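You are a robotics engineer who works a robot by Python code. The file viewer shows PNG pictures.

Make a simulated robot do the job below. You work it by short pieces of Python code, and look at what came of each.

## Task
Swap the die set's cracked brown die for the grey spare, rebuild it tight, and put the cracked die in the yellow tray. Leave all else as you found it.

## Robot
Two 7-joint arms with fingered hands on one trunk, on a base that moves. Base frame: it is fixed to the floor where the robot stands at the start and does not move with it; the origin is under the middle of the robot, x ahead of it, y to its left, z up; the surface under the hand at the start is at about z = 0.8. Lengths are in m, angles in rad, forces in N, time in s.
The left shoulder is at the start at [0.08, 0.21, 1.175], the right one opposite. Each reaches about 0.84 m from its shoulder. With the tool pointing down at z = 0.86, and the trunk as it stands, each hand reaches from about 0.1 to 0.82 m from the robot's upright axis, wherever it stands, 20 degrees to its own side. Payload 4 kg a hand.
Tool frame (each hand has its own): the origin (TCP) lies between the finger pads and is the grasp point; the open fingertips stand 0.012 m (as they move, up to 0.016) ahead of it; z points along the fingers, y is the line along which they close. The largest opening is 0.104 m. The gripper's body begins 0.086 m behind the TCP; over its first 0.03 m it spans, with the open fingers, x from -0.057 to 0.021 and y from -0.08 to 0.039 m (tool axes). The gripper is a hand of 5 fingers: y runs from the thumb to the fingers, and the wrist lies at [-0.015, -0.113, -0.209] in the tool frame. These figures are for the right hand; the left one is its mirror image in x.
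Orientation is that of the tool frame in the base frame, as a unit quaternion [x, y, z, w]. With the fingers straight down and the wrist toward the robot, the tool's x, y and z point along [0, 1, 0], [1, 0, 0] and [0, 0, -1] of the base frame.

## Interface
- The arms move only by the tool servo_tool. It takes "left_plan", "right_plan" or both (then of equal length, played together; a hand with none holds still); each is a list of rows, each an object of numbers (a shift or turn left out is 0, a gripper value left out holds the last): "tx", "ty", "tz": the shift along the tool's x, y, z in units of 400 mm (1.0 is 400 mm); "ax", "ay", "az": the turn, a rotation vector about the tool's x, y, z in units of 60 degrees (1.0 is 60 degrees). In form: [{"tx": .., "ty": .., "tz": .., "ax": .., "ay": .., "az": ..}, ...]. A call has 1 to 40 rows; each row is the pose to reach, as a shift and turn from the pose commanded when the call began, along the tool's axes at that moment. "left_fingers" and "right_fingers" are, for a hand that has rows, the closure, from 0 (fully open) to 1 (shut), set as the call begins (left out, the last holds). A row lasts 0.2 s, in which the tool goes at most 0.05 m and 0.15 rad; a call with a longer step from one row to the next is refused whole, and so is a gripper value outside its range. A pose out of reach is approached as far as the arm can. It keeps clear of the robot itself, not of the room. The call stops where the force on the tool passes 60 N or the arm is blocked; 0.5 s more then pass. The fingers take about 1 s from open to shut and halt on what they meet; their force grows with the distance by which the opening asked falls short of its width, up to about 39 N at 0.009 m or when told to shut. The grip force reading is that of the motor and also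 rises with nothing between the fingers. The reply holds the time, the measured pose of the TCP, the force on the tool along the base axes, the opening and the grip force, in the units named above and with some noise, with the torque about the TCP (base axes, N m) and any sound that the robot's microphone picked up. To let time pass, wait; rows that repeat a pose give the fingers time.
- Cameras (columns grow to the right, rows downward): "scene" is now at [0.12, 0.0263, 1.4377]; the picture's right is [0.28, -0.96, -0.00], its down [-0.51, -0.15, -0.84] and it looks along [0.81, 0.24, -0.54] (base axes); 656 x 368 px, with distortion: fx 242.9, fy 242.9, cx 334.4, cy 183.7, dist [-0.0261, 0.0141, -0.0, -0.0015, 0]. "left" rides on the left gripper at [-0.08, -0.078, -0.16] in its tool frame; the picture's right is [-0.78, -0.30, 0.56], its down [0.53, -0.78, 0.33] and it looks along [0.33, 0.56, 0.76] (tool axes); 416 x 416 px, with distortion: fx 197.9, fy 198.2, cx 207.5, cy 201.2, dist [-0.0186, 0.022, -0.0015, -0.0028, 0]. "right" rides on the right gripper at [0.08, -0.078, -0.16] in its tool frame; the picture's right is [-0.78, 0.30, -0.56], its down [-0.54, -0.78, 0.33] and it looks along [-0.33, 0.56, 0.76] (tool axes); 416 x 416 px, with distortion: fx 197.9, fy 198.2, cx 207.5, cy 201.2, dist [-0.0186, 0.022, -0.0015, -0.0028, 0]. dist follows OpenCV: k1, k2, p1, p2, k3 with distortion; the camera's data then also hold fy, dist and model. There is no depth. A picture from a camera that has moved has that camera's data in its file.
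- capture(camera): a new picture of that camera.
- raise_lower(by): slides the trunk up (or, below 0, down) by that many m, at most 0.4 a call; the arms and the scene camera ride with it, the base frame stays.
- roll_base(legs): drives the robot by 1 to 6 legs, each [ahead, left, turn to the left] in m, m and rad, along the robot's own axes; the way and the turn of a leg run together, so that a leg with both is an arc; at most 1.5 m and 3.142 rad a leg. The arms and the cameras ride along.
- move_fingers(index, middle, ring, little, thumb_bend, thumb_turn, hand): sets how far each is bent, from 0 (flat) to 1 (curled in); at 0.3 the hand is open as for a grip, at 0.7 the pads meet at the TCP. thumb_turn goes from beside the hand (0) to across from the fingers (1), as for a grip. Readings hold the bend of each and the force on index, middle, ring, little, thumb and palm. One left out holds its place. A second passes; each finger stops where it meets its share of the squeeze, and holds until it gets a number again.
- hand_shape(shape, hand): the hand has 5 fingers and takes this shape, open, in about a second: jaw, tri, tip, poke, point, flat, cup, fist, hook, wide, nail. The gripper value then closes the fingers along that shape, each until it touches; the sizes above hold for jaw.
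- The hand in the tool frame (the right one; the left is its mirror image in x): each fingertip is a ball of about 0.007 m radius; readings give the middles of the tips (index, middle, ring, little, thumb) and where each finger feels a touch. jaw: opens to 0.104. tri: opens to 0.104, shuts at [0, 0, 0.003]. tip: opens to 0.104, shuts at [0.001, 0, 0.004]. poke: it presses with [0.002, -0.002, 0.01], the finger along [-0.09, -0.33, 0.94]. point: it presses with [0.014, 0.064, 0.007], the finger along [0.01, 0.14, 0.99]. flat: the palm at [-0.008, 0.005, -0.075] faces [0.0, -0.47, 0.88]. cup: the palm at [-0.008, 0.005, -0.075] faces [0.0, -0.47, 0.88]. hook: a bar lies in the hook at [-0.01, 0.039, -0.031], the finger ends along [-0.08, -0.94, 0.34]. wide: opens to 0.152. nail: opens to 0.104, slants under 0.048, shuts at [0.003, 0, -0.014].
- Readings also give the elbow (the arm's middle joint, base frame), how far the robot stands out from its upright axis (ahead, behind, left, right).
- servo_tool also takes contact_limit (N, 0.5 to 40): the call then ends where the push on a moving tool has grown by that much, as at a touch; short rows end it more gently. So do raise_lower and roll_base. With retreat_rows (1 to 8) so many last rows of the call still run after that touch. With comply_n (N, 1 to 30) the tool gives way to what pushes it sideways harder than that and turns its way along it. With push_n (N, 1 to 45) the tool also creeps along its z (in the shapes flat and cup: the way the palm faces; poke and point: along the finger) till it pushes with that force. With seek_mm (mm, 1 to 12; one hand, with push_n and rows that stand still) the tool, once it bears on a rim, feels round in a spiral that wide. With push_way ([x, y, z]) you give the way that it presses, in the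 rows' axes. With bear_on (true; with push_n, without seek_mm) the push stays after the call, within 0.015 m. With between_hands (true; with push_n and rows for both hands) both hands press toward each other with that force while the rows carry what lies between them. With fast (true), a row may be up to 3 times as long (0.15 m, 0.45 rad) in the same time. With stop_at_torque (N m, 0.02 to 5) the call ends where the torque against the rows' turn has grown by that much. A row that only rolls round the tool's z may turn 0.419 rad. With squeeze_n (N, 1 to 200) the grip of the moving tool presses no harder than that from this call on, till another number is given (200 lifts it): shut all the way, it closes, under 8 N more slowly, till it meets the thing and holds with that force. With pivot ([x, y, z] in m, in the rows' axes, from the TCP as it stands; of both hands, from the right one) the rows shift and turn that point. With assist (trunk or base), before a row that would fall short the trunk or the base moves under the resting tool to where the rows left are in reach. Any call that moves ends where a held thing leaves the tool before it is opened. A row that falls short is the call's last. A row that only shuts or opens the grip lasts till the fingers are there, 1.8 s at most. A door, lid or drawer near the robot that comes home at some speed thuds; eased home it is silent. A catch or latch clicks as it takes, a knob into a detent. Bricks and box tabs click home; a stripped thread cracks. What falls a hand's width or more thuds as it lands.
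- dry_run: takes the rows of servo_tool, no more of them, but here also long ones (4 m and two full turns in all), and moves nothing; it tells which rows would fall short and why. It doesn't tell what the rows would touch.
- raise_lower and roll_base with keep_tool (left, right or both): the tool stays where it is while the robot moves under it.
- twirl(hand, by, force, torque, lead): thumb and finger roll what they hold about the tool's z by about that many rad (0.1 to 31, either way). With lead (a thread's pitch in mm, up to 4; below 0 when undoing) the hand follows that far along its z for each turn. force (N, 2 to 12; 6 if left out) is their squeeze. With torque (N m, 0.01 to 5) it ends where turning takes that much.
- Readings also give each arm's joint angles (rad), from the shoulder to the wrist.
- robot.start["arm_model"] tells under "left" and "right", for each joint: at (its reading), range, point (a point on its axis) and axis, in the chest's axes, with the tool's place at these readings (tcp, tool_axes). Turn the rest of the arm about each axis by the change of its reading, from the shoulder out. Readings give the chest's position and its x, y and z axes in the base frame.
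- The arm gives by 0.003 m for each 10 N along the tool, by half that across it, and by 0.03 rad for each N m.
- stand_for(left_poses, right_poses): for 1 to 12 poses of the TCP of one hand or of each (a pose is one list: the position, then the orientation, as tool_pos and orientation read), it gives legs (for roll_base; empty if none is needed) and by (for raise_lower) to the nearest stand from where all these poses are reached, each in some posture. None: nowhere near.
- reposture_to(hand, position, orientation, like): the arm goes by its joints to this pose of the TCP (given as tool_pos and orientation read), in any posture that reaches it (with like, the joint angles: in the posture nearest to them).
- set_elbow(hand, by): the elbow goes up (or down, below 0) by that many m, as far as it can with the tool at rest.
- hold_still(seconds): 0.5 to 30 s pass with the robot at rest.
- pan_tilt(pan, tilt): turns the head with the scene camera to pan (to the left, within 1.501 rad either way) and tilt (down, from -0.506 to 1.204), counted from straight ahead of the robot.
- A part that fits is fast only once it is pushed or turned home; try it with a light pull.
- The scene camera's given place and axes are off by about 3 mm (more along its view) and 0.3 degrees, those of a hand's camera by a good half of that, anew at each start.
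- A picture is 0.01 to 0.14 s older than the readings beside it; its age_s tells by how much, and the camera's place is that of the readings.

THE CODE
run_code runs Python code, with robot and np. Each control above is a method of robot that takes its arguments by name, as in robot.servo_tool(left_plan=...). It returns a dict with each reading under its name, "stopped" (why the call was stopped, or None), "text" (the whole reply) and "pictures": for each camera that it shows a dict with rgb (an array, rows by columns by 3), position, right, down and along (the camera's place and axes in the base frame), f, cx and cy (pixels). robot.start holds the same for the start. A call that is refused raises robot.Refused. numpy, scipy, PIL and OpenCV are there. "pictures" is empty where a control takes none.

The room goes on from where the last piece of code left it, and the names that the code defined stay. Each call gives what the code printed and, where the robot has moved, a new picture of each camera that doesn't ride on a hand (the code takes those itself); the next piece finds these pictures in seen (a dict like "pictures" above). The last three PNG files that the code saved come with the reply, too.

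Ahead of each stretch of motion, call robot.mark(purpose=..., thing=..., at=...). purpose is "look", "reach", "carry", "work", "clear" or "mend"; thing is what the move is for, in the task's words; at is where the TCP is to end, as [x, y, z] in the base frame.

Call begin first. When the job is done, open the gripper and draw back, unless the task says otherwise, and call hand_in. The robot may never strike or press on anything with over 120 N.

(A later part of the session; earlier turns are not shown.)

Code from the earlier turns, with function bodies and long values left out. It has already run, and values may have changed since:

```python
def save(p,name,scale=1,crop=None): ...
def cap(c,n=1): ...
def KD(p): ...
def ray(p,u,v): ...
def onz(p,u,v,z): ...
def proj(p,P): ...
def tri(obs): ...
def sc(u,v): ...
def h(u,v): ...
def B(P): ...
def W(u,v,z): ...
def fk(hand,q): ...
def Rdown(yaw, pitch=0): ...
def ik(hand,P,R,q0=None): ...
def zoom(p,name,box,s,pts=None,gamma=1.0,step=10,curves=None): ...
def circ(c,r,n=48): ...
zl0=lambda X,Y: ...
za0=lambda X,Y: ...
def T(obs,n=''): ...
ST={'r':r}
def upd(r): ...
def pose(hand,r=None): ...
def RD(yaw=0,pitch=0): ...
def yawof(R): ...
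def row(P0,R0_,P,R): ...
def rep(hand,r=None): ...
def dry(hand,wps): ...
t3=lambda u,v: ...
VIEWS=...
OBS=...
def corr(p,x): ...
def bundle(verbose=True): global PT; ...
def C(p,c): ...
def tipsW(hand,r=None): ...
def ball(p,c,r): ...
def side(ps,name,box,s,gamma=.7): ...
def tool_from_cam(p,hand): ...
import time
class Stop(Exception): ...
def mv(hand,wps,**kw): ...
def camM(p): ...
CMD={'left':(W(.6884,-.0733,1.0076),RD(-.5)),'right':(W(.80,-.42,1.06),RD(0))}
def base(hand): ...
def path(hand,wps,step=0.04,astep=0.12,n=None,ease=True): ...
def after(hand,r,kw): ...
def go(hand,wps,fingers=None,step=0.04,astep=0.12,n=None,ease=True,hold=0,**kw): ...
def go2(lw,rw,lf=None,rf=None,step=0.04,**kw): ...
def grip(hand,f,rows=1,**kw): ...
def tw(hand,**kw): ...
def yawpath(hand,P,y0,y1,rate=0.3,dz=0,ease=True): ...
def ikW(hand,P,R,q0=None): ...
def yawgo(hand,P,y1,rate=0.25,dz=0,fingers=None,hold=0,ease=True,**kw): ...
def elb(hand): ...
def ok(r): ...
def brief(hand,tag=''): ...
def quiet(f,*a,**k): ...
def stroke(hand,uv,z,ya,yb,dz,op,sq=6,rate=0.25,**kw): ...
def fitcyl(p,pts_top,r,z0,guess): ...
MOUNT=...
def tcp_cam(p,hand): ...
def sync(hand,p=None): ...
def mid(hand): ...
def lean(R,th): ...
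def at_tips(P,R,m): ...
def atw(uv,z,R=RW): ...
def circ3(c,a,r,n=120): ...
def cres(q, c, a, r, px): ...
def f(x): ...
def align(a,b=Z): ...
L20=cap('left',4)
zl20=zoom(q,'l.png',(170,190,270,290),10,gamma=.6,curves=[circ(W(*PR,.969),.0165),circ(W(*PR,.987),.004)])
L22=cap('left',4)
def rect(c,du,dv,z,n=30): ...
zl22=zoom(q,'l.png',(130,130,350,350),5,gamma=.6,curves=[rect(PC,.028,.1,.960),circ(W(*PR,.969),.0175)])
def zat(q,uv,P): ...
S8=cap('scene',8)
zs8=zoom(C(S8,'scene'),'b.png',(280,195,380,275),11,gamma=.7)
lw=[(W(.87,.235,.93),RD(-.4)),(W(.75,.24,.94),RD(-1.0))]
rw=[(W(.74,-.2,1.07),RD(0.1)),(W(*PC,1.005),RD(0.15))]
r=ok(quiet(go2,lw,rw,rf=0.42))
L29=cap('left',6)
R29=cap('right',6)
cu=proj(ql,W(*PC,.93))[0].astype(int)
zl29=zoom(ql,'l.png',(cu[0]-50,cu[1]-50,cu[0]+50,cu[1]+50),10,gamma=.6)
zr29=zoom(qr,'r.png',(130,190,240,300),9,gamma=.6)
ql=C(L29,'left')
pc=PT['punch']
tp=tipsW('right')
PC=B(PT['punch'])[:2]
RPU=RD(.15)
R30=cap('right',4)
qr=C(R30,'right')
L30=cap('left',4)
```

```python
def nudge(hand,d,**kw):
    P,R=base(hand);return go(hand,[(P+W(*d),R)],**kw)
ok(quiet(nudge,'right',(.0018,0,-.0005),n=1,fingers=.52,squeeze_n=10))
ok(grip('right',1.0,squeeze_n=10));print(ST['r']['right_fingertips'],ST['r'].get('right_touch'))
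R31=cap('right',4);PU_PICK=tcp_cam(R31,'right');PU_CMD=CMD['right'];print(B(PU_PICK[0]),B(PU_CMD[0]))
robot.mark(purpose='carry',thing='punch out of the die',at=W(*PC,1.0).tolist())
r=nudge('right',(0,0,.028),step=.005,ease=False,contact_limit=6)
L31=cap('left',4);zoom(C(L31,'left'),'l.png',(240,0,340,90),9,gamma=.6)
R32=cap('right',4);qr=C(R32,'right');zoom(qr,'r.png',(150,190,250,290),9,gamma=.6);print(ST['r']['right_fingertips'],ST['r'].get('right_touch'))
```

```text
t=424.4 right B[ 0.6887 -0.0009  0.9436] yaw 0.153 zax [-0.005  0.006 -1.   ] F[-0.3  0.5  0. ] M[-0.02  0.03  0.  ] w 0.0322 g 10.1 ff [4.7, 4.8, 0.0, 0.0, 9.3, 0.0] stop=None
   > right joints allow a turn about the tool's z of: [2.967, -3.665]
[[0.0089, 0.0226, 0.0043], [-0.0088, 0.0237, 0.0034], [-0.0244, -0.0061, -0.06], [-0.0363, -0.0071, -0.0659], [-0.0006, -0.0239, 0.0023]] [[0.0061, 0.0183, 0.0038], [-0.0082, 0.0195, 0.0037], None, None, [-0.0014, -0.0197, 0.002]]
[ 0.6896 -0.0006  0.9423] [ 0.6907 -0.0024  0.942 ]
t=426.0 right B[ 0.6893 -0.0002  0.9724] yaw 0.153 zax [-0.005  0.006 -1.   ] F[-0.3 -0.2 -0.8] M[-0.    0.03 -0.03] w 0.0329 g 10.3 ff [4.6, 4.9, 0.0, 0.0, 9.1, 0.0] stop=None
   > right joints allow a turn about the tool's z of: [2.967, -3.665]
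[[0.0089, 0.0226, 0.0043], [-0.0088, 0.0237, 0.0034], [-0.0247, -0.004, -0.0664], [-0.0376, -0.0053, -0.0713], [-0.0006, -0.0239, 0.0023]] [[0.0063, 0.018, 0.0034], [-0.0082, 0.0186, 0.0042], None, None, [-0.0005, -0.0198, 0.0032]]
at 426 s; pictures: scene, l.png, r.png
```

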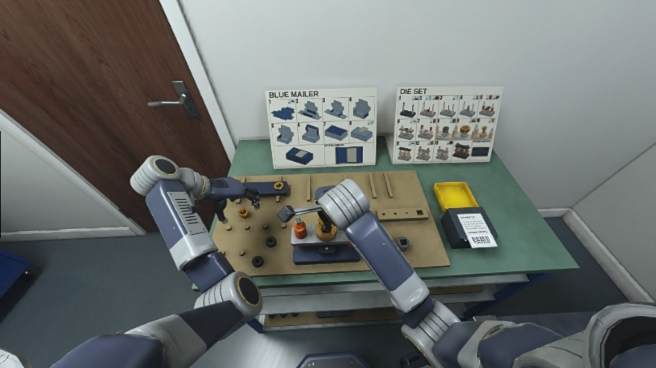

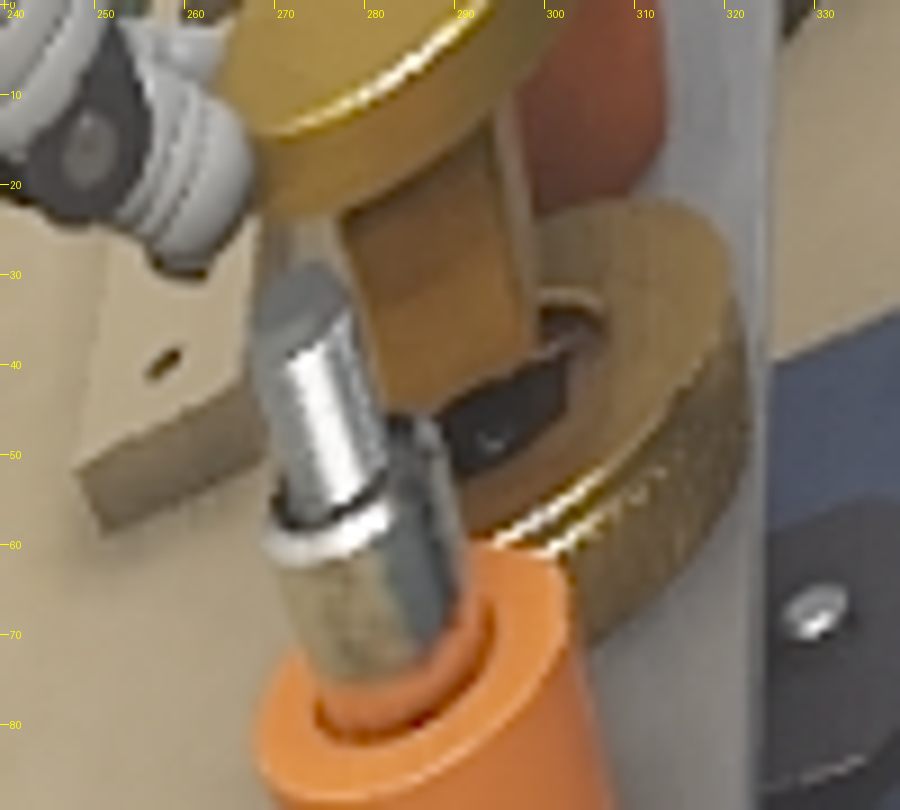

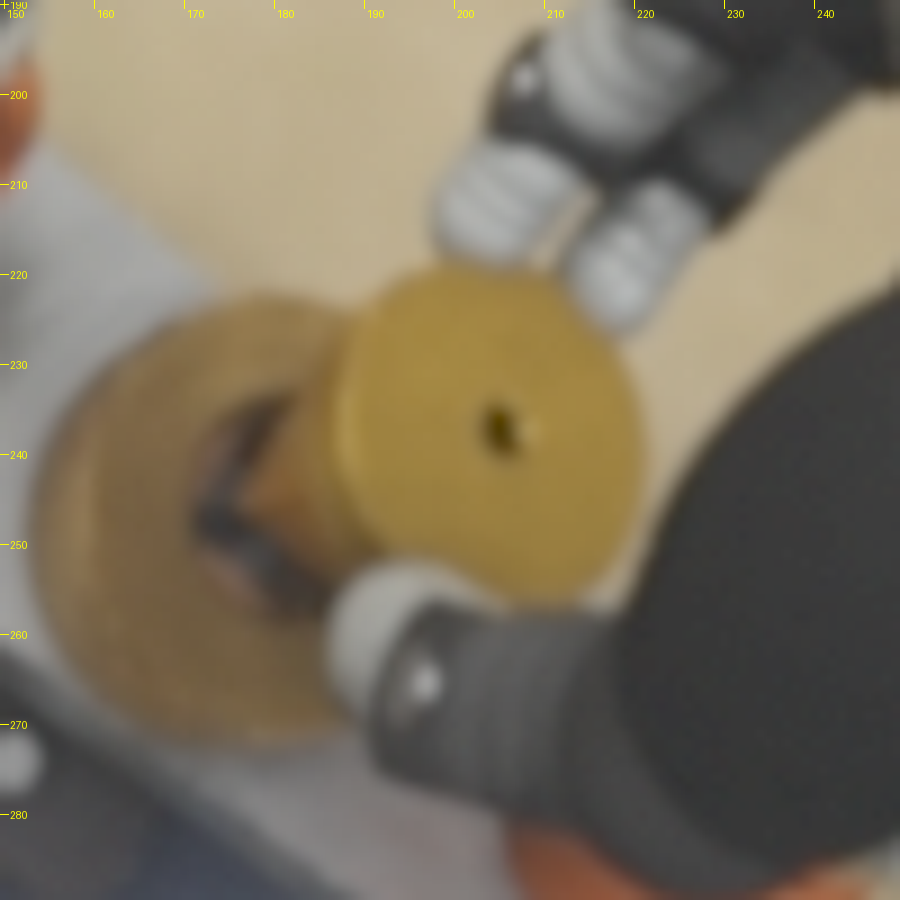

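```python
L31b=L31
robot.mark(purpose='carry',thing='punch aside, left hand to the ring',at=W(.79,-.46,1.0).tolist())
ok(quiet(nudge,'right',(0,0,.07),step=.025,ease=False));brief('right')
L32=cap('left',6);zl32=zoom(C(L32,'left'),'b.png',(250,0,340,90),10,gamma=.6)
rw=[(W(.72,-.16,1.05),RPU),(W(.79,-.46,1.01),RPU)]
lw=[(W(.74,.22,1.0),RD(-.9)),(W(.70,.08,1.03),RD(-.6)),(W(*PC,1.0),RD(-.45))]
n=max(len(path('left',lw)),len(path('right',rw)))
t=robot.dry_run(left_plan=path('left',lw,n=n),right_plan=path('right',rw,n=n))['text'];print(t);assert t.startswith('every')
r=ok(quiet(go2,lw,rw,lf=0.28));brief('left');brief('right')
time.sleep(1)
L33=cap('left',6);ql=C(L33,'left');print(B(tcp_cam(L33,'left')[0]))
zl33=zoom(ql,'l.png',(195,200,295,300),10,gamma=.55,curves=[circ(W(*PC,.921),.029),circ(W(*PC,.899),.029)])
save(L33,'a.png',2);print(r['left_fingertips'])
```

```text
t=427.0 B[ 0.6869 -0.003   1.0427] yaw 0.15 F[-0.1  0.  -2.2] M[ 0.   -0.03  0.03] w 0.0329 ff [4.7, 4.8, 0.0, 0.0, 9.2, 0.0] el [ 0.46 -0.18  1.02] None []
every row is in reach
left fingertips at the last pose, as now bent (base frame): [[0.714, 0.135, 0.994], [0.718, 0.153, 0.994], [0.671, 0.18, 1.054], [0.672, 0.191, 1.06], [0.627, 0.164, 0.994]]
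right fingertips at the last pose, as now bent (base frame): [[0.89, -0.252, 1.006], [0.898, -0.268, 1.006], [0.878, -0.293, 1.076], [0.881, -0.305, 1.081], [0.849, -0.278, 1.007]]
 t=431.0 B[ 0.6904 -0.0011  0.9966] yaw -0.45 F[ 0.3  0.2 -0.9] M[ 0.02 -0.01 -0.01] w 0.0737 ff [0.1, 0.0, 0.0, 0.0, 0.0, 0.0] el [0.38 0.11 1.  ] None []
 t=431.0 B[ 0.7885 -0.4561  1.0107] yaw 0.15 F[ 0.9 -0.2 -1.6] M[ 0.01 -0.05  0.03] w 0.0328 ff [4.5, 4.8, 0.1, 0.0, 9.0, 0.1] el [ 0.47 -0.33  1.06] None []
[ 0.6897 -0.003   0.9995]
[[-0.0087, 0.0445, 0.0039], [0.0085, 0.0448, 0.0046], [0.0251, -0.0066, -0.0557], [0.0363, -0.0082, -0.0621], [-0.0001, -0.0456, 0.0028]]
at 431 s; pictures: scene, b.png, l.png, a.png
```

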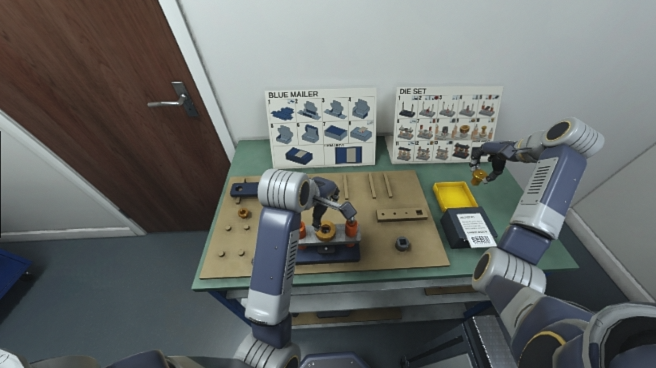

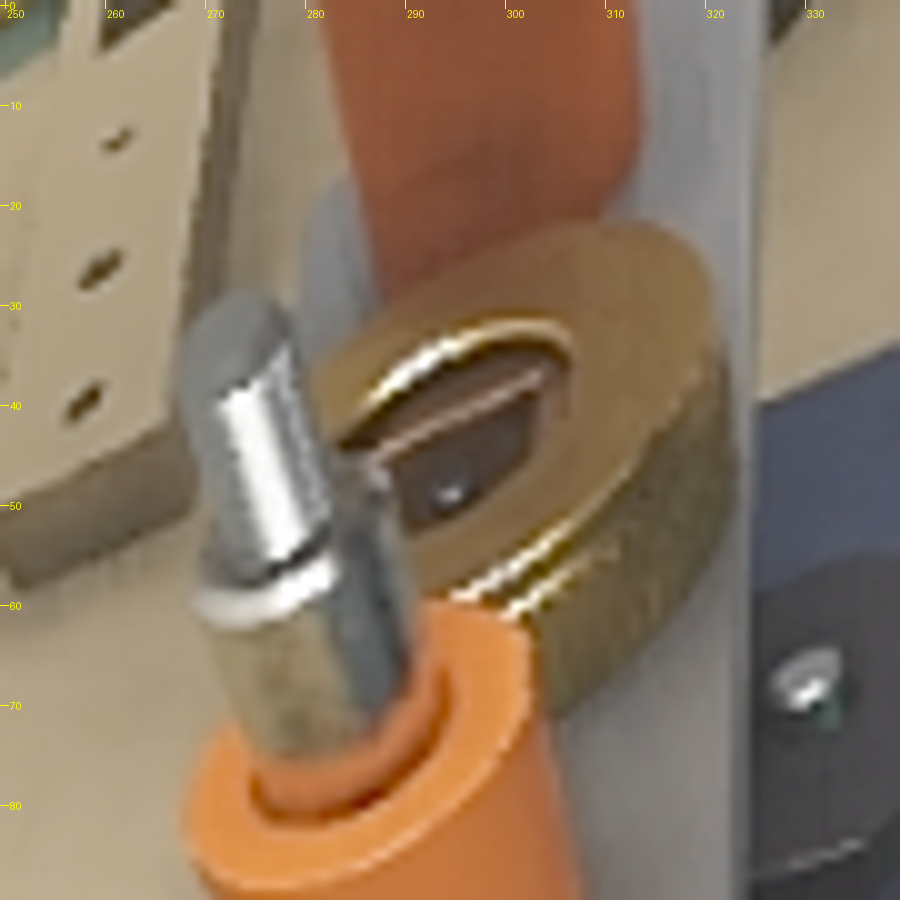

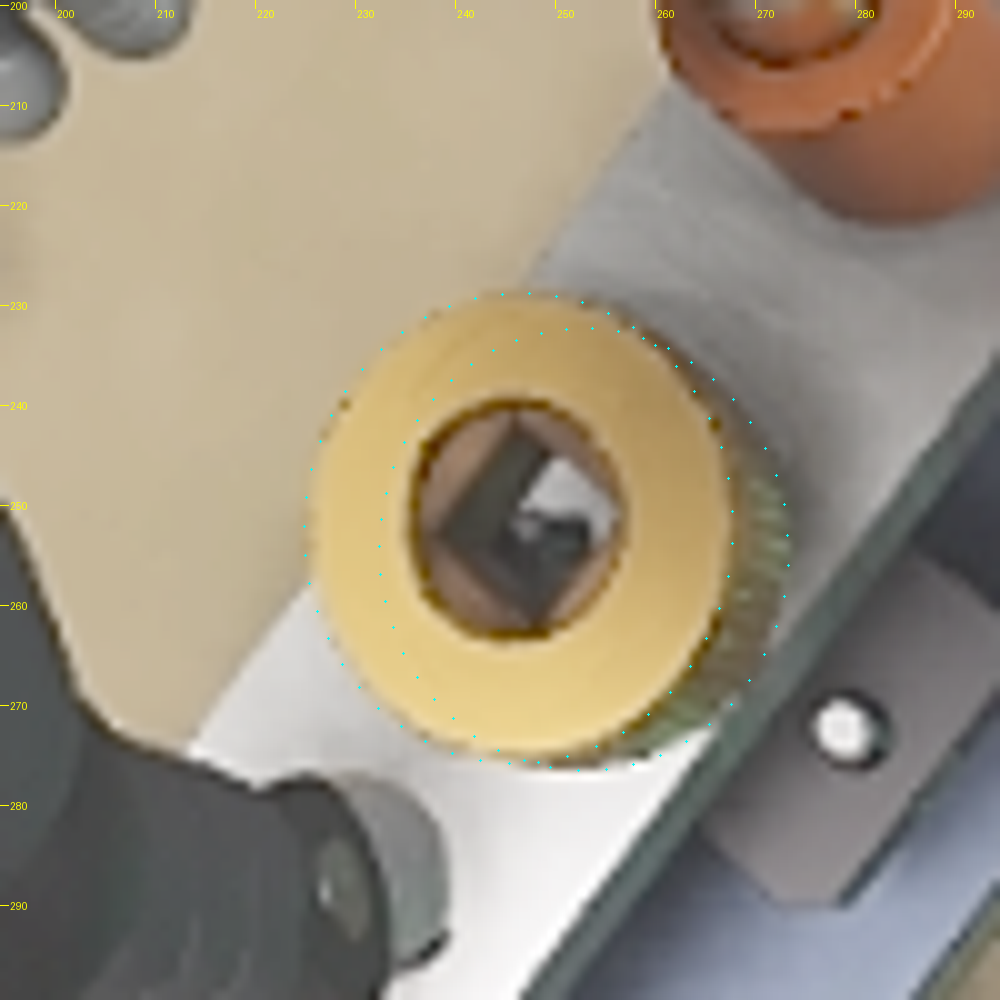

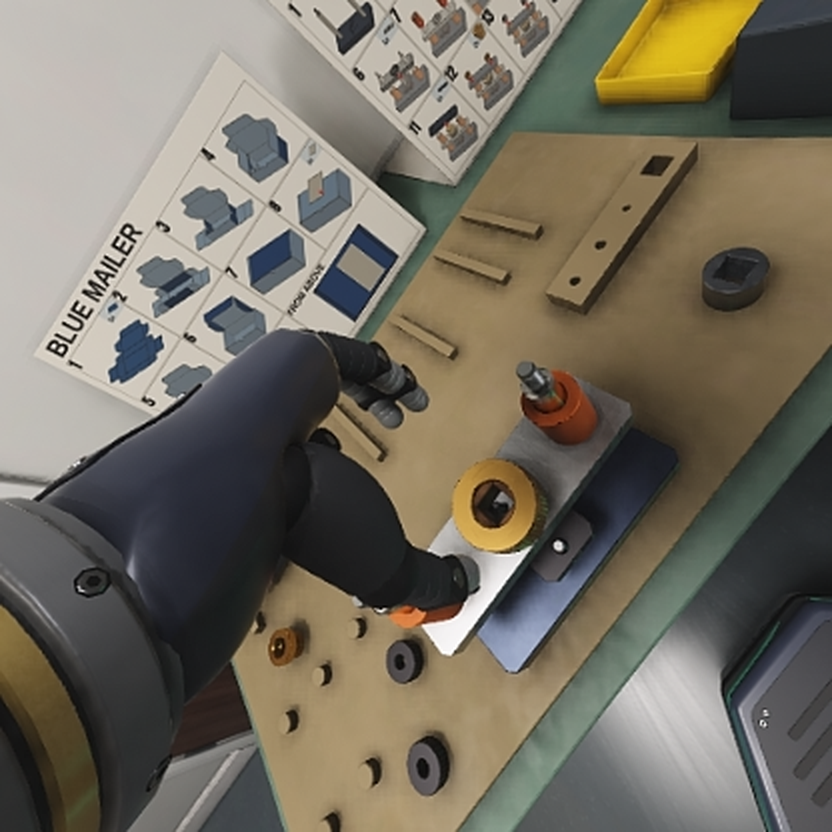

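```python
sync('left',L33)
robot.mark(purpose='reach',thing='die ring',at=W(*PC,.915).tolist())
r=go('left',[(W(*PC,.975),RD(-.7)),(W(*PC,.915),RD(-.85))],step=.018,fingers=.35,hold=1,squeeze_n=18);ok(r);print(r['left_fingertips'])
L34=cap('left',4);ql=C(L34,'left');print(B(tcp_cam(L34,'left')[0]))
zl34=zoom(ql,'l.png',(150,180,290,320),7,gamma=.55,curves=[circ(W(*PC,.921),.0285)]);save(L34,'a.png',2)
```

```text
t=432.8 left B[0.6892 0.0008 0.9116] yaw -0.844 zax [ 0.007 -0.002 -1.   ] F[ 0.2 -0.5  0. ] M[ 0.02 -0.03  0.  ] w 0.0671 g 0.1 ff [0.0, 0.0, 0.0, 0.0, 0.0, 0.0] stop=None
   > left joints allow a turn about the tool's z of: [2.967, -3.491]
[[-0.0089, 0.0412, 0.0037], [0.0094, 0.0406, 0.0044], [0.0245, -0.0082, -0.0565], [0.0374, -0.009, -0.0619], [0.0005, -0.0409, 0.0028]]
[ 0.6877 -0.0005  0.9106]
at 433 s; pictures: scene, l.png, a.png
```

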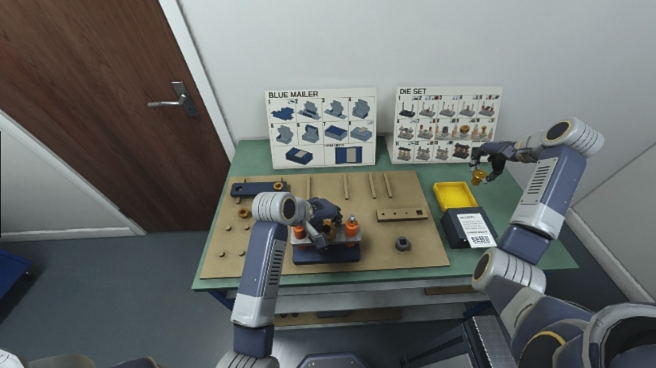

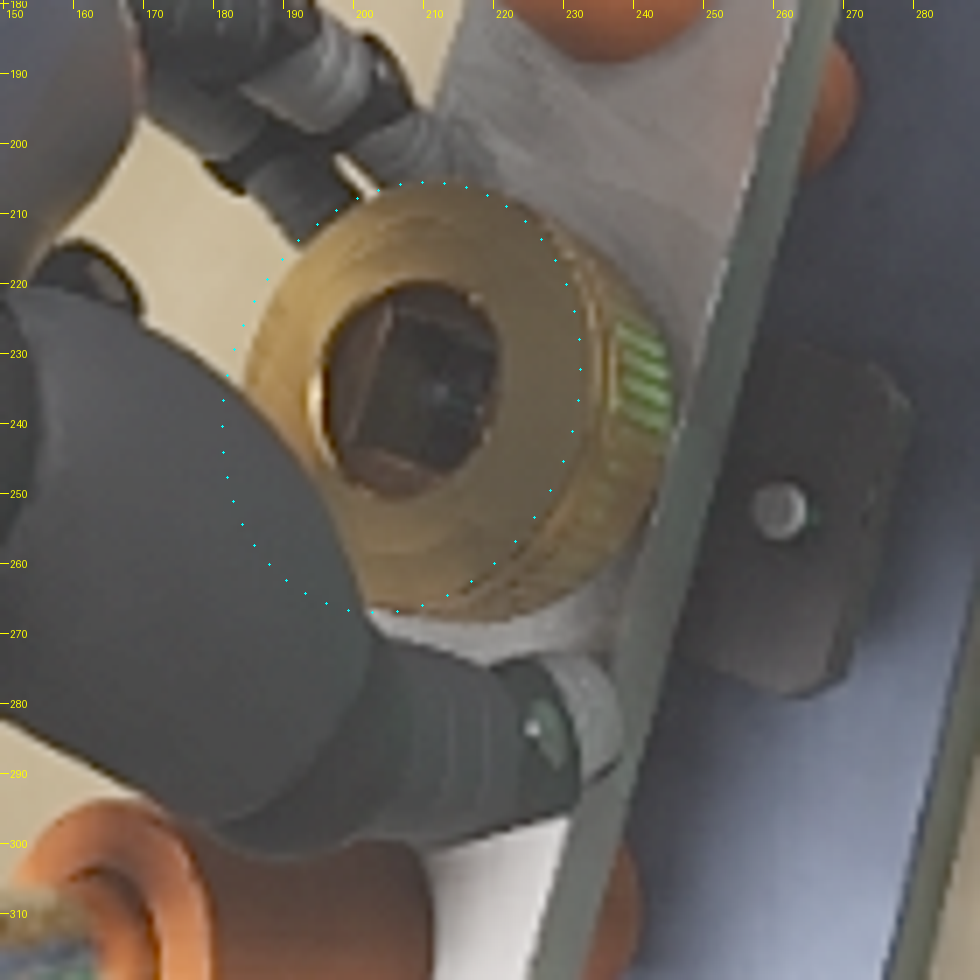

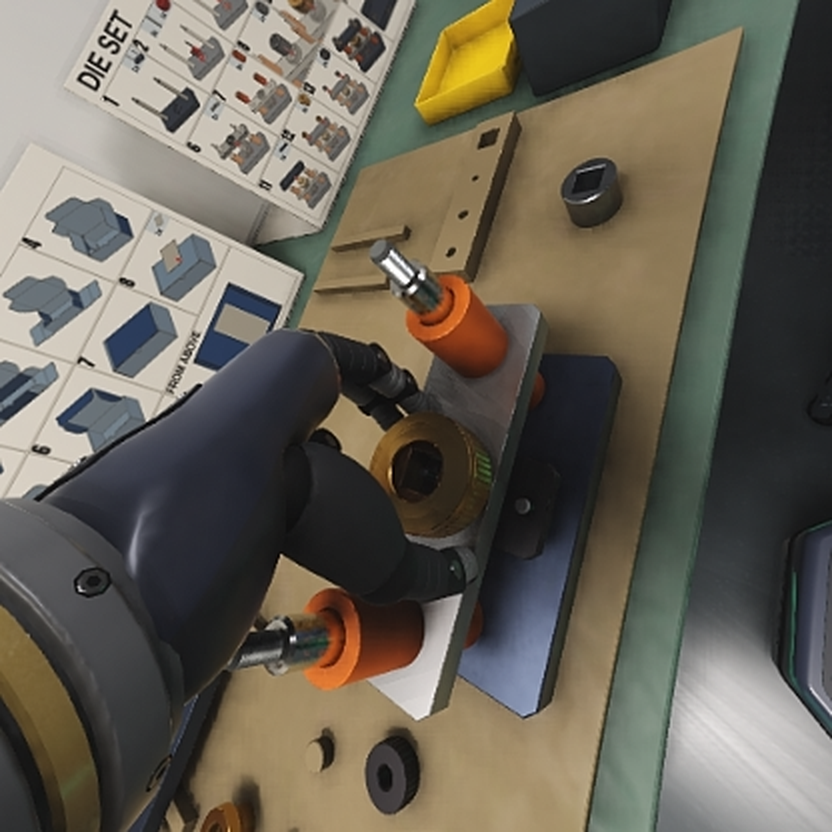

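```python
for i in range(3):
    p=robot.capture(camera='left')['pictures']['left'];print(B(tcp_cam(p,'left')[0]),p['age_s'])
L34=cap('left',4);ql=C(L34,'left')
zl34=zoom(ql,'l.png',(150,180,290,320),7,gamma=.55,curves=[circ(W(*PC,.921),.0285)],pts=[PT['pin']])
zoom(ql,'a.png',(160,90,330,200),6,gamma=.55,pts=[PT[k] for k in PT]);
```

```text
[ 0.6877 -0.0005  0.9106] 0.094
[ 0.6877 -0.0005  0.9106] 0.094
[ 0.6877 -0.0005  0.9106] 0.094
at 433 s; pictures: l.png, a.png
```

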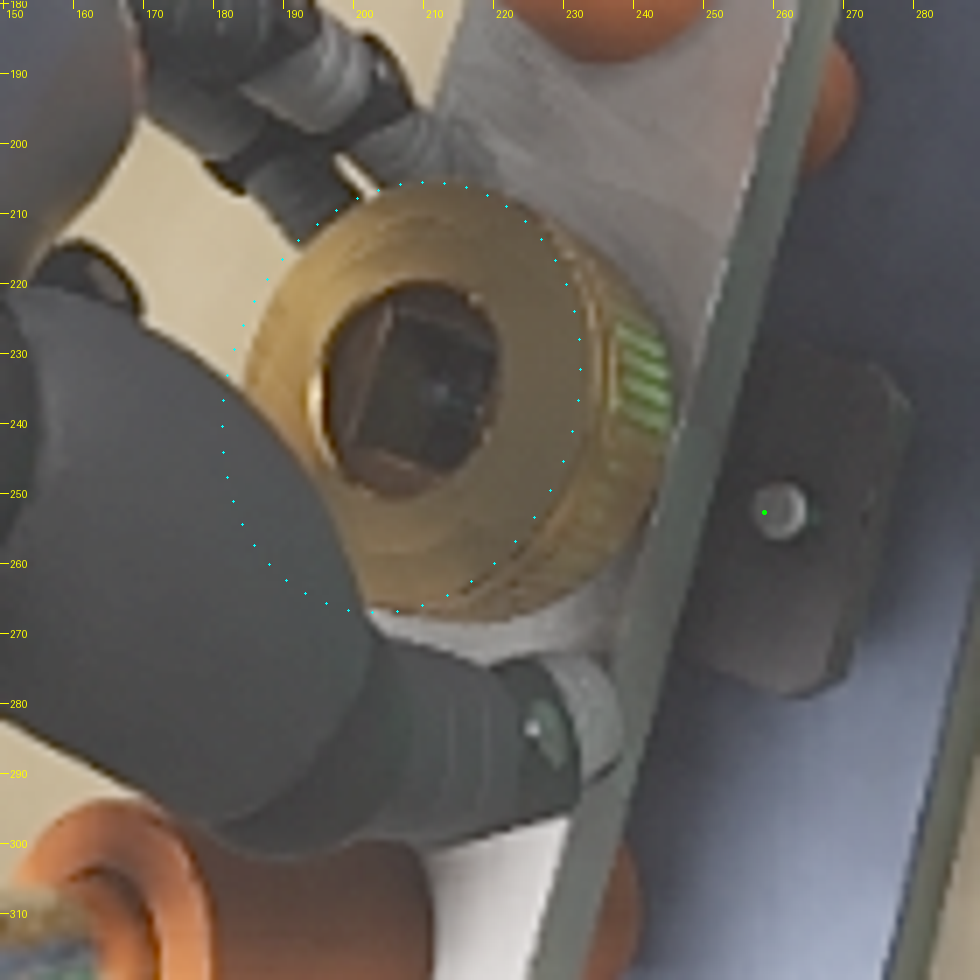

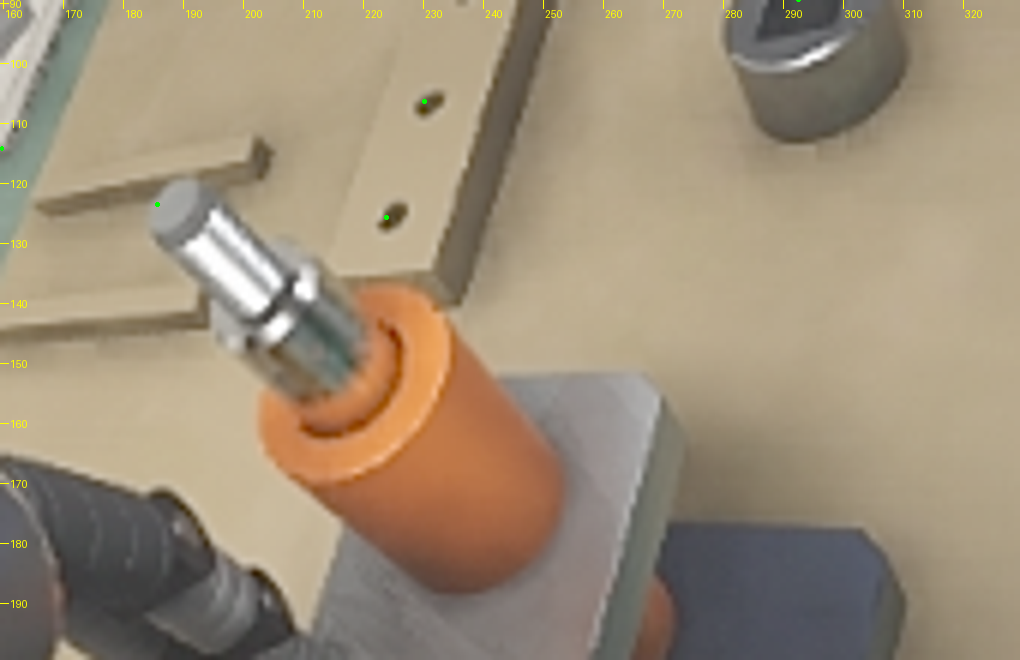

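```python
def setcmd(hand,P,R=None):
    CMD[hand]=(np.array(P),base(hand)[1] if R is None else R)
setcmd('left',W(.6894,.0004,.9118))
robot.mark(purpose='work',thing='die ring: undo',at=W(*PC,.915).tolist())
ok(quiet(go,'left',[(W(*PC,.9148),RD(-.85))],n=1))
ok(grip('left',1.0,squeeze_n=18));print(ST['r']['left_fingertips'],ST['r'].get('left_touch'))
r=yawgo('left',W(*PC,.9148),-.45,rate=.08,ease=False,stop_at_torque=1.2,hold=1);print(ST['r']['left_fingertips'],ST['r'].get('left_touch'))
L35=cap('left',4);ql=C(L35,'left')
zoom(ql,'l.png',(150,180,290,320),7,gamma=.55,curves=[circ(W(*PC,.921),.0285)],pts=[PT['pin']]);
```

```text
t=434.9 left B[ 0.689  -0.0025  0.915 ] yaw -0.842 zax [ 0.004 -0.001 -1.   ] F[ 0.2  0.3 -0.1] M[ 0.04 -0.01  0.02] w 0.0485 g 18.1 ff [7.7, 8.5, 0.0, 0.0, 17.1, 0.0] stop=None
   > left joints allow a turn about the tool's z of: [2.967, -3.491]
[[-0.0095, 0.031, 0.004], [0.0087, 0.0304, 0.0035], [0.0244, -0.0068, -0.0607], [0.0353, -0.0077, -0.0671], [-0.0004, -0.0339, 0.0027]] [[-0.0064, 0.0261, 0.0044], [0.0084, 0.0258, 0.0039], None, None, [-0.0008, -0.029, 0.0032]]
t=436.9 left B[ 0.6899 -0.004   0.9149] yaw -0.445 zax [ 0.007  0.003 -1.   ] F[ 1.   2.2 -2.5] M[-0.01  0.02  0.  ] w 0.0472 g 17.6 ff [8.2, 9.0, 0.1, 0.1, 17.4, 0.0] stop=None
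   > left joints allow a turn about the tool's z of: [3.316, -3.142]
[[-0.0095, 0.031, 0.004], [0.0087, 0.0304, 0.0035], [0.0249, -0.0053, -0.0656], [0.0371, -0.0053, -0.0701], [-0.001, -0.0341, 0.0029]] [[-0.0067, 0.028, 0.0032], [0.0081, 0.0266, 0.0032], None, None, [-0.0003, -0.0286, 0.0037]]
at 437 s; pictures: scene, l.png
```

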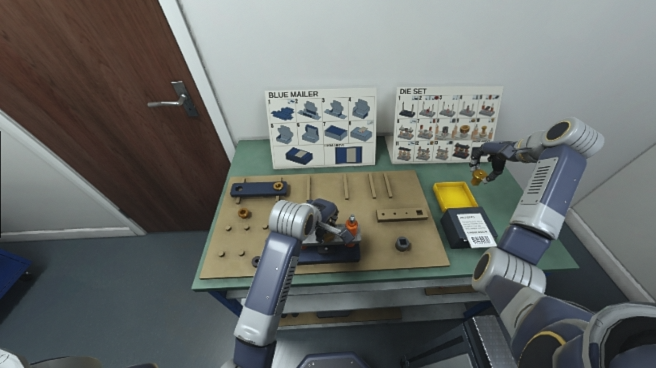

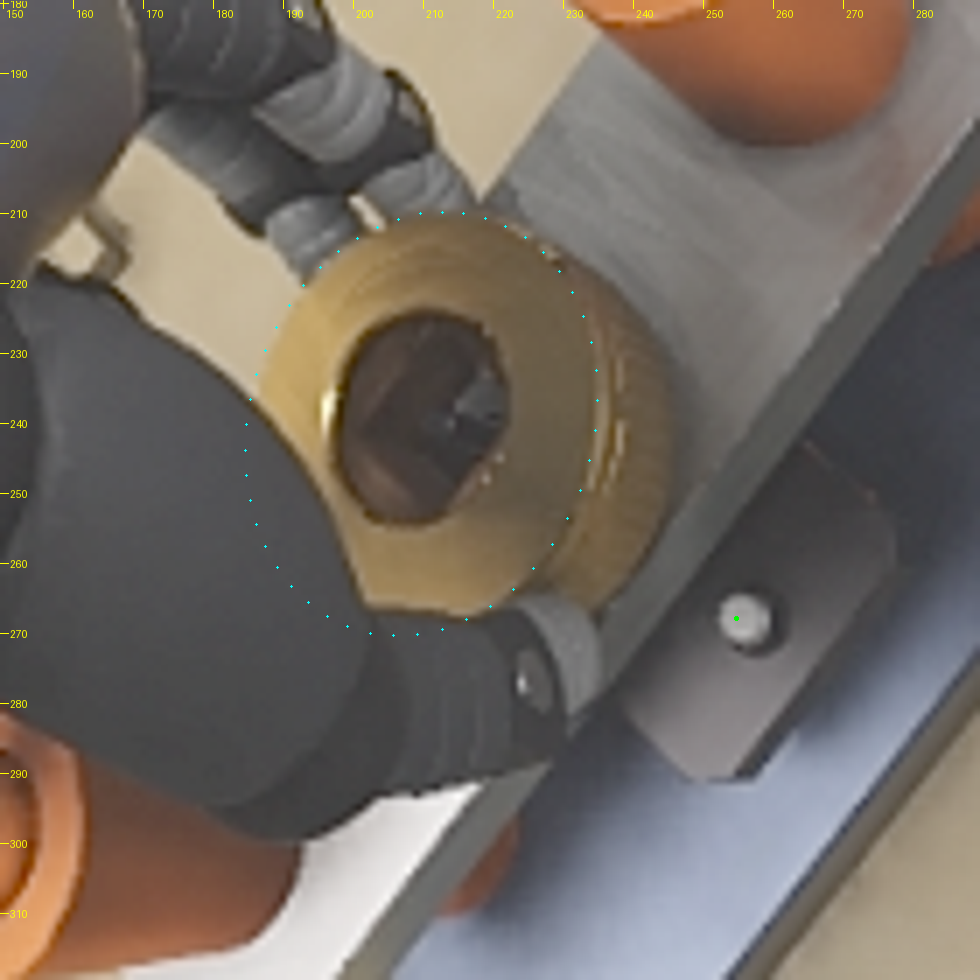

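```python
r=ok(yawgo('left',W(*PC,.9148),.5,rate=.15,dz=.0003,squeeze_n=10,contact_limit=8))
z=.9152
for i in range(4):
    ok(stroke('left',PC,z,-1.0,0.5,0.0005,0.37,sq=10));z+=0.0005
L35=cap('left',4);ql=C(L35,'left')
zoom(ql,'l.png',(150,180,290,320),7,gamma=.55,curves=[circ(W(*PC,.921),.0285)],pts=[PT['pin']]);print(ST['r']['left_fingertips'])
```

```text
t=438.7 left B[ 0.6903 -0.0029  0.9164] yaw 0.505 zax [ 0.007 -0.    -1.   ] F[ 1.1  2.8 -2.5] M[ 0.05 -0.02 -0.06] w 0.0481 g 10.1 ff [6.0, 5.9, 0.0, 0.0, 9.3, 0.1] stop=None
   > left joints allow a turn about the tool's z of: [4.363, -2.269]
 t=446.4 B[ 0.691 -0.002  0.916] yaw 0.51 F[5.2 0.4 1.8] M[ 0.   -0.04 -0.03] w 0.0479 ff [7.6, 6.6, 0.1, 0.1, 8.3, 0.0] el [0.35 0.1  1.  ] None []
 t=453.6 B[ 0.689  -0.0018  0.9176] yaw 0.51 F[ 3.4  2.4 -1.6] M[ 0.03 -0.04 -0.02] w 0.0482 ff [6.1, 6.2, 0.1, 0.0, 8.3, 0.0] el [0.35 0.1  1.  ] None []
 t=459.9 B[ 0.6901 -0.0032  0.9161] yaw 0.51 F[ 1.8  2.  -1.2] M[ 0.    0.05 -0.04] w 0.049 ff [5.2, 6.3, 0.0, 0.1, 8.0, 0.0] el [0.35 0.1  1.  ] None []
 t=466.4 B[ 0.6897 -0.0014  0.9177] yaw 0.51 F[4.  2.9 1.4] M[ 0.02 -0.05 -0.08] w 0.0474 ff [6.2, 7.6, 0.1, 0.0, 8.7, 0.1] el [0.35 0.1  1.  ] None []
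[[-0.009, 0.0299, 0.004], [0.0083, 0.0301, 0.005], [0.0251, -0.0049, -0.0655], [0.0365, -0.0062, -0.0699], [0.0002, -0.0364, 0.0022]]
at 466 s; pictures: scene, l.png
```

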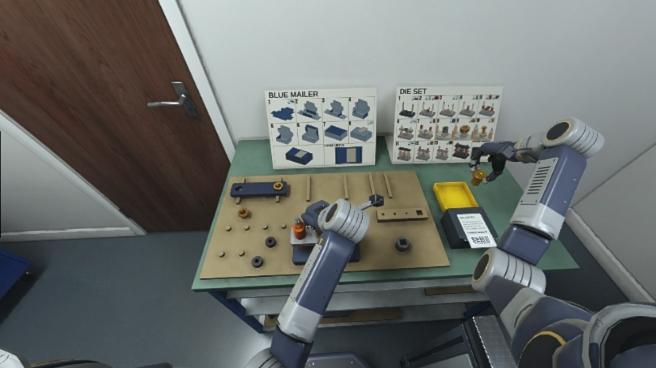

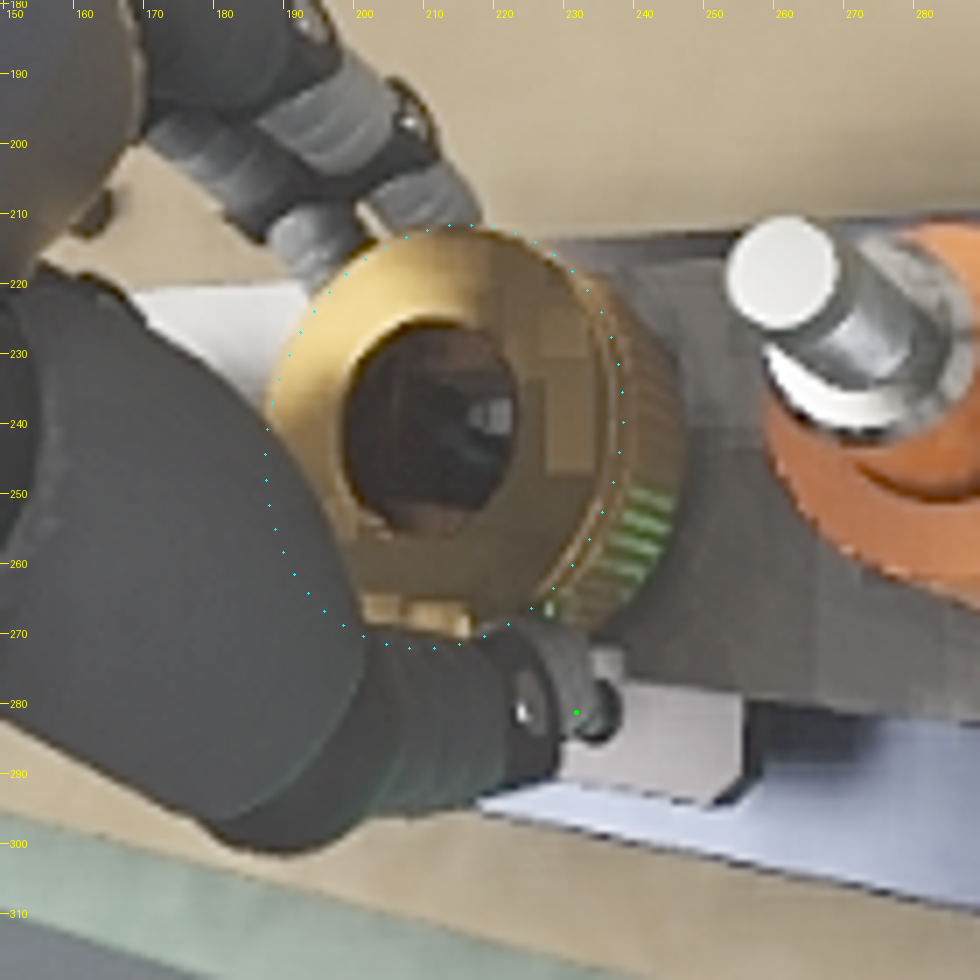

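```python
def lifttest(hand,dz=.006,lim=6):
    P,R=base(hand)
    r=quiet(go,hand,[(P+[0,0,dz],R)],step=.002,ease=False,contact_limit=lim,hold=1);brief(hand,'lift')
    if r['stopped']:
        Pm,_=pose(hand);CMD[hand]=(np.r_[P[:2],np.clip(Pm[2],P[2],P[2]+dz)],R)
    return r
PCr=PC+[.0006,0]
nst=5
for k in range(3):
    for i in range(2):
        ok(stroke('left',PCr,z,-1.0,0.5,0.0005,0.37,sq=10));z+=0.0005;nst+=1
    r=lifttest('left')
    if not r['stopped']: break
print(nst,z,r.get('left_mean force'))
L35=cap('left',4);ql=C(L35,'left')
zoom(ql,'l.png',(150,180,290,320),7,gamma=.55,curves=[circ(W(*PC,.921),.0285)],pts=[PT['pin']]);print(ST['r']['left_fingertips'])
```

```text
t=473.6 B[ 0.6899 -0.0027  0.9195] yaw 0.51 F[3.4 1.  0.8] M[ 0.01  0.01 -0.06] w 0.0485 ff [5.9, 6.3, 0.0, 0.1, 8.7, 0.0] el [0.34 0.1  1.  ] None []
 t=479.6 B[ 0.6905 -0.0012  0.9185] yaw 0.51 F[ 5.4  1.1 -0.5] M[ 0.02 -0.09  0.02] w 0.0478 ff [6.1, 7.7, 0.0, 0.0, 8.4, 0.0] el [0.34 0.1  1.  ] None []
lift t=481.0 B[ 0.6909 -0.0012  0.9187] yaw 0.51 F[ 3.2  0.3 -1. ] M[ 0.05 -0.03 -0.04] w 0.0478 ff [5.2, 6.5, 0.0, 0.1, 8.8, 0.0] el [0.34 0.1  1.  ] stopped in row 4 (left hand): the force on the tool changed by as much as was asked; the commanded pose now lies on the row's line, as far along as the tool got []
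 t=487.4 B[ 0.6902 -0.0024  0.922 ] yaw 0.51 F[2.1 2.7 0.6] M[-0.03  0.05 -0.02] w 0.0481 ff [5.6, 6.1, 0.0, 0.0, 9.1, 0.0] el [0.35 0.1  1.  ] None []
 t=493.6 B[ 0.6903 -0.0017  0.9207] yaw 0.51 F[2.6 3.3 0.4] M[-0.03  0.01 -0.03] w 0.0487 ff [5.5, 6.4, 0.0, 0.0, 9.2, 0.1] el [0.35 0.1  1.  ] None []
lift t=494.9 B[ 0.6899 -0.0014  0.9211] yaw 0.51 F[ 2.9  1.  -1.7] M[ 0.    0.01 -0.04] w 0.0483 ff [5.8, 5.8, 0.0, 0.0, 9.1, 0.0] el [0.35 0.1  1.  ] stopped in row 4 (left hand): the force on the tool changed by as much as was asked; the commanded pose now lies on the row's line, as far along as the tool got []
 t=500.8 B[ 0.6901 -0.0024  0.9196] yaw 0.50 F[ 1.6  1.8 -0.6] M[ 0.01 -0.01 -0.05] w 0.0494 ff [5.6, 6.1, 0.0, 0.0, 9.0, 0.0] el [0.35 0.1  1.  ] None []
 t=507.2 B[ 0.6895 -0.0021  0.9198] yaw 0.51 F[ 1.2  3.3 -0.3] M[-0.02  0.03 -0.07] w 0.0487 ff [5.1, 6.3, 0.0, 0.1, 9.0, 0.1] el [0.35 0.1  1.  ] None []
lift t=508.5 B[ 0.6914 -0.0012  0.9197] yaw 0.51 F[-0.5  3.1  0.9] M[-0.03 -0.02 -0.05] w 0.0486 ff [5.2, 5.8, 0.0, 0.1, 9.6, 0.0] el [0.35 0.09 1.  ] stopped in row 4 (left hand): the force on the tool changed by as much as was asked; the commanded pose now lies on the row's line, as far along as the tool got []
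11 0.9201999999999995 None
[[-0.008, 0.0299, 0.0046], [0.0096, 0.03, 0.0038], [0.0254, -0.0041, -0.0662], [0.0373, -0.0048, -0.07], [-0.0006, -0.0355, 0.0025]]
at 509 s; pictures: scene, l.png
```

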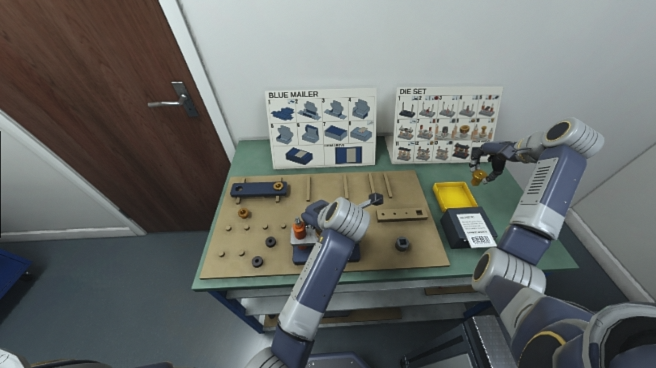

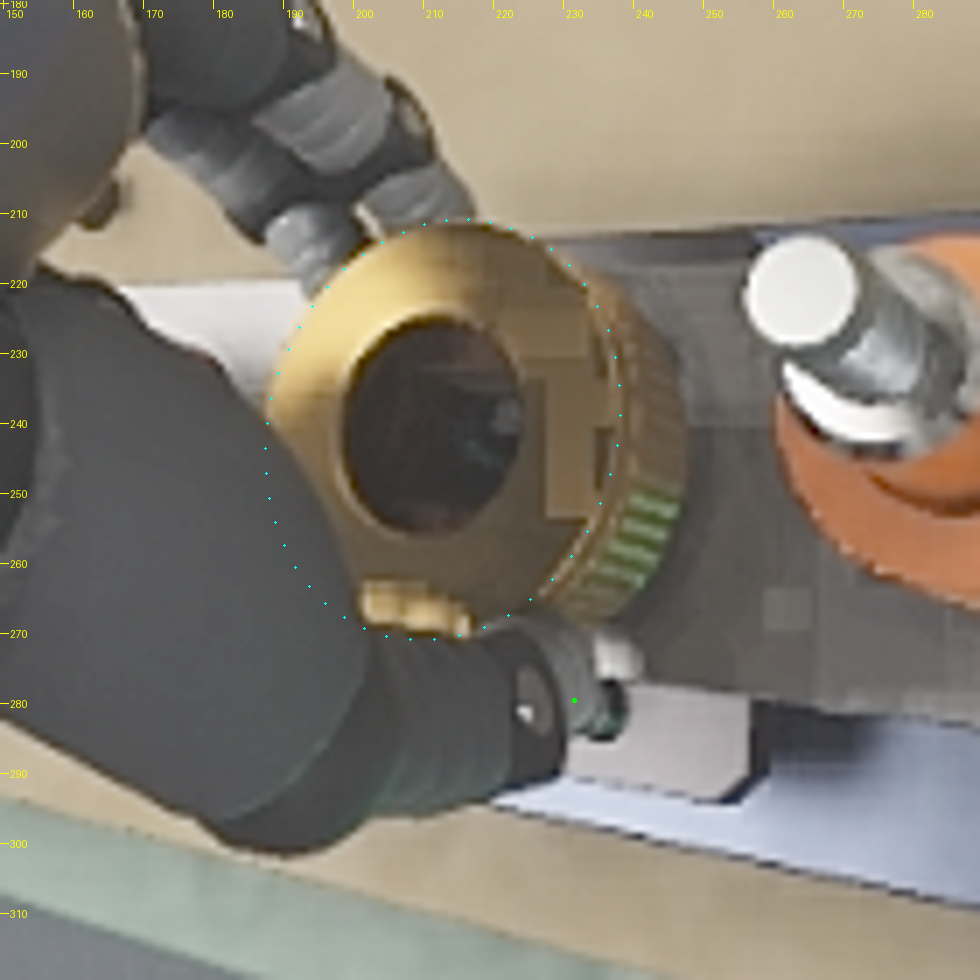

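```python
for k in range(4):
    for i in range(2):
        ok(stroke('left',PCr,z,-1.1,0.5,0.0005,0.37,sq=10));z+=0.0005;nst+=1
    r=lifttest('left')
    if not r['stopped']: break
print(nst,z,r.get('left_mean force'))
L35=cap('left',4);ql=C(L35,'left')
zoom(ql,'l.png',(150,180,290,320),7,gamma=.55,curves=[circ(W(*PC,.921),.0285)],pts=[PT['pin']]);print(ST['r']['left_fingertips'])
```

```text
t=515.2 B[ 0.6899 -0.0016  0.9211] yaw 0.51 F[ 4.4  3.3 -0.5] M[ 0.01 -0.01 -0.04] w 0.0482 ff [6.9, 6.5, 0.0, 0.0, 8.7, 0.0] el [0.34 0.1  1.  ] None []
 t=522.4 B[ 0.6903 -0.0021  0.9223] yaw 0.51 F[ 1.5  3.1 -0.1] M[ 0.02 -0.   -0.02] w 0.0486 ff [6.0, 5.6, 0.0, 0.1, 8.9, 0.1] el [0.34 0.1  1.  ] None []
lift t=523.5 B[ 0.6897 -0.0017  0.9268] yaw 0.50 F[ 1.2  3.2 -3.6] M[-0.   -0.01 -0.03] w 0.0486 ff [6.2, 5.4, 0.0, 0.1, 8.8, 0.0] el [0.35 0.1  1.  ] None []
13 0.9211999999999994 None
[[-0.0077, 0.0306, 0.0042], [0.0091, 0.031, 0.0039], [0.025, -0.0051, -0.0645], [0.0367, -0.0053, -0.0699], [0.0003, -0.0347, 0.0031]]
at 524 s; pictures: scene, l.png
```

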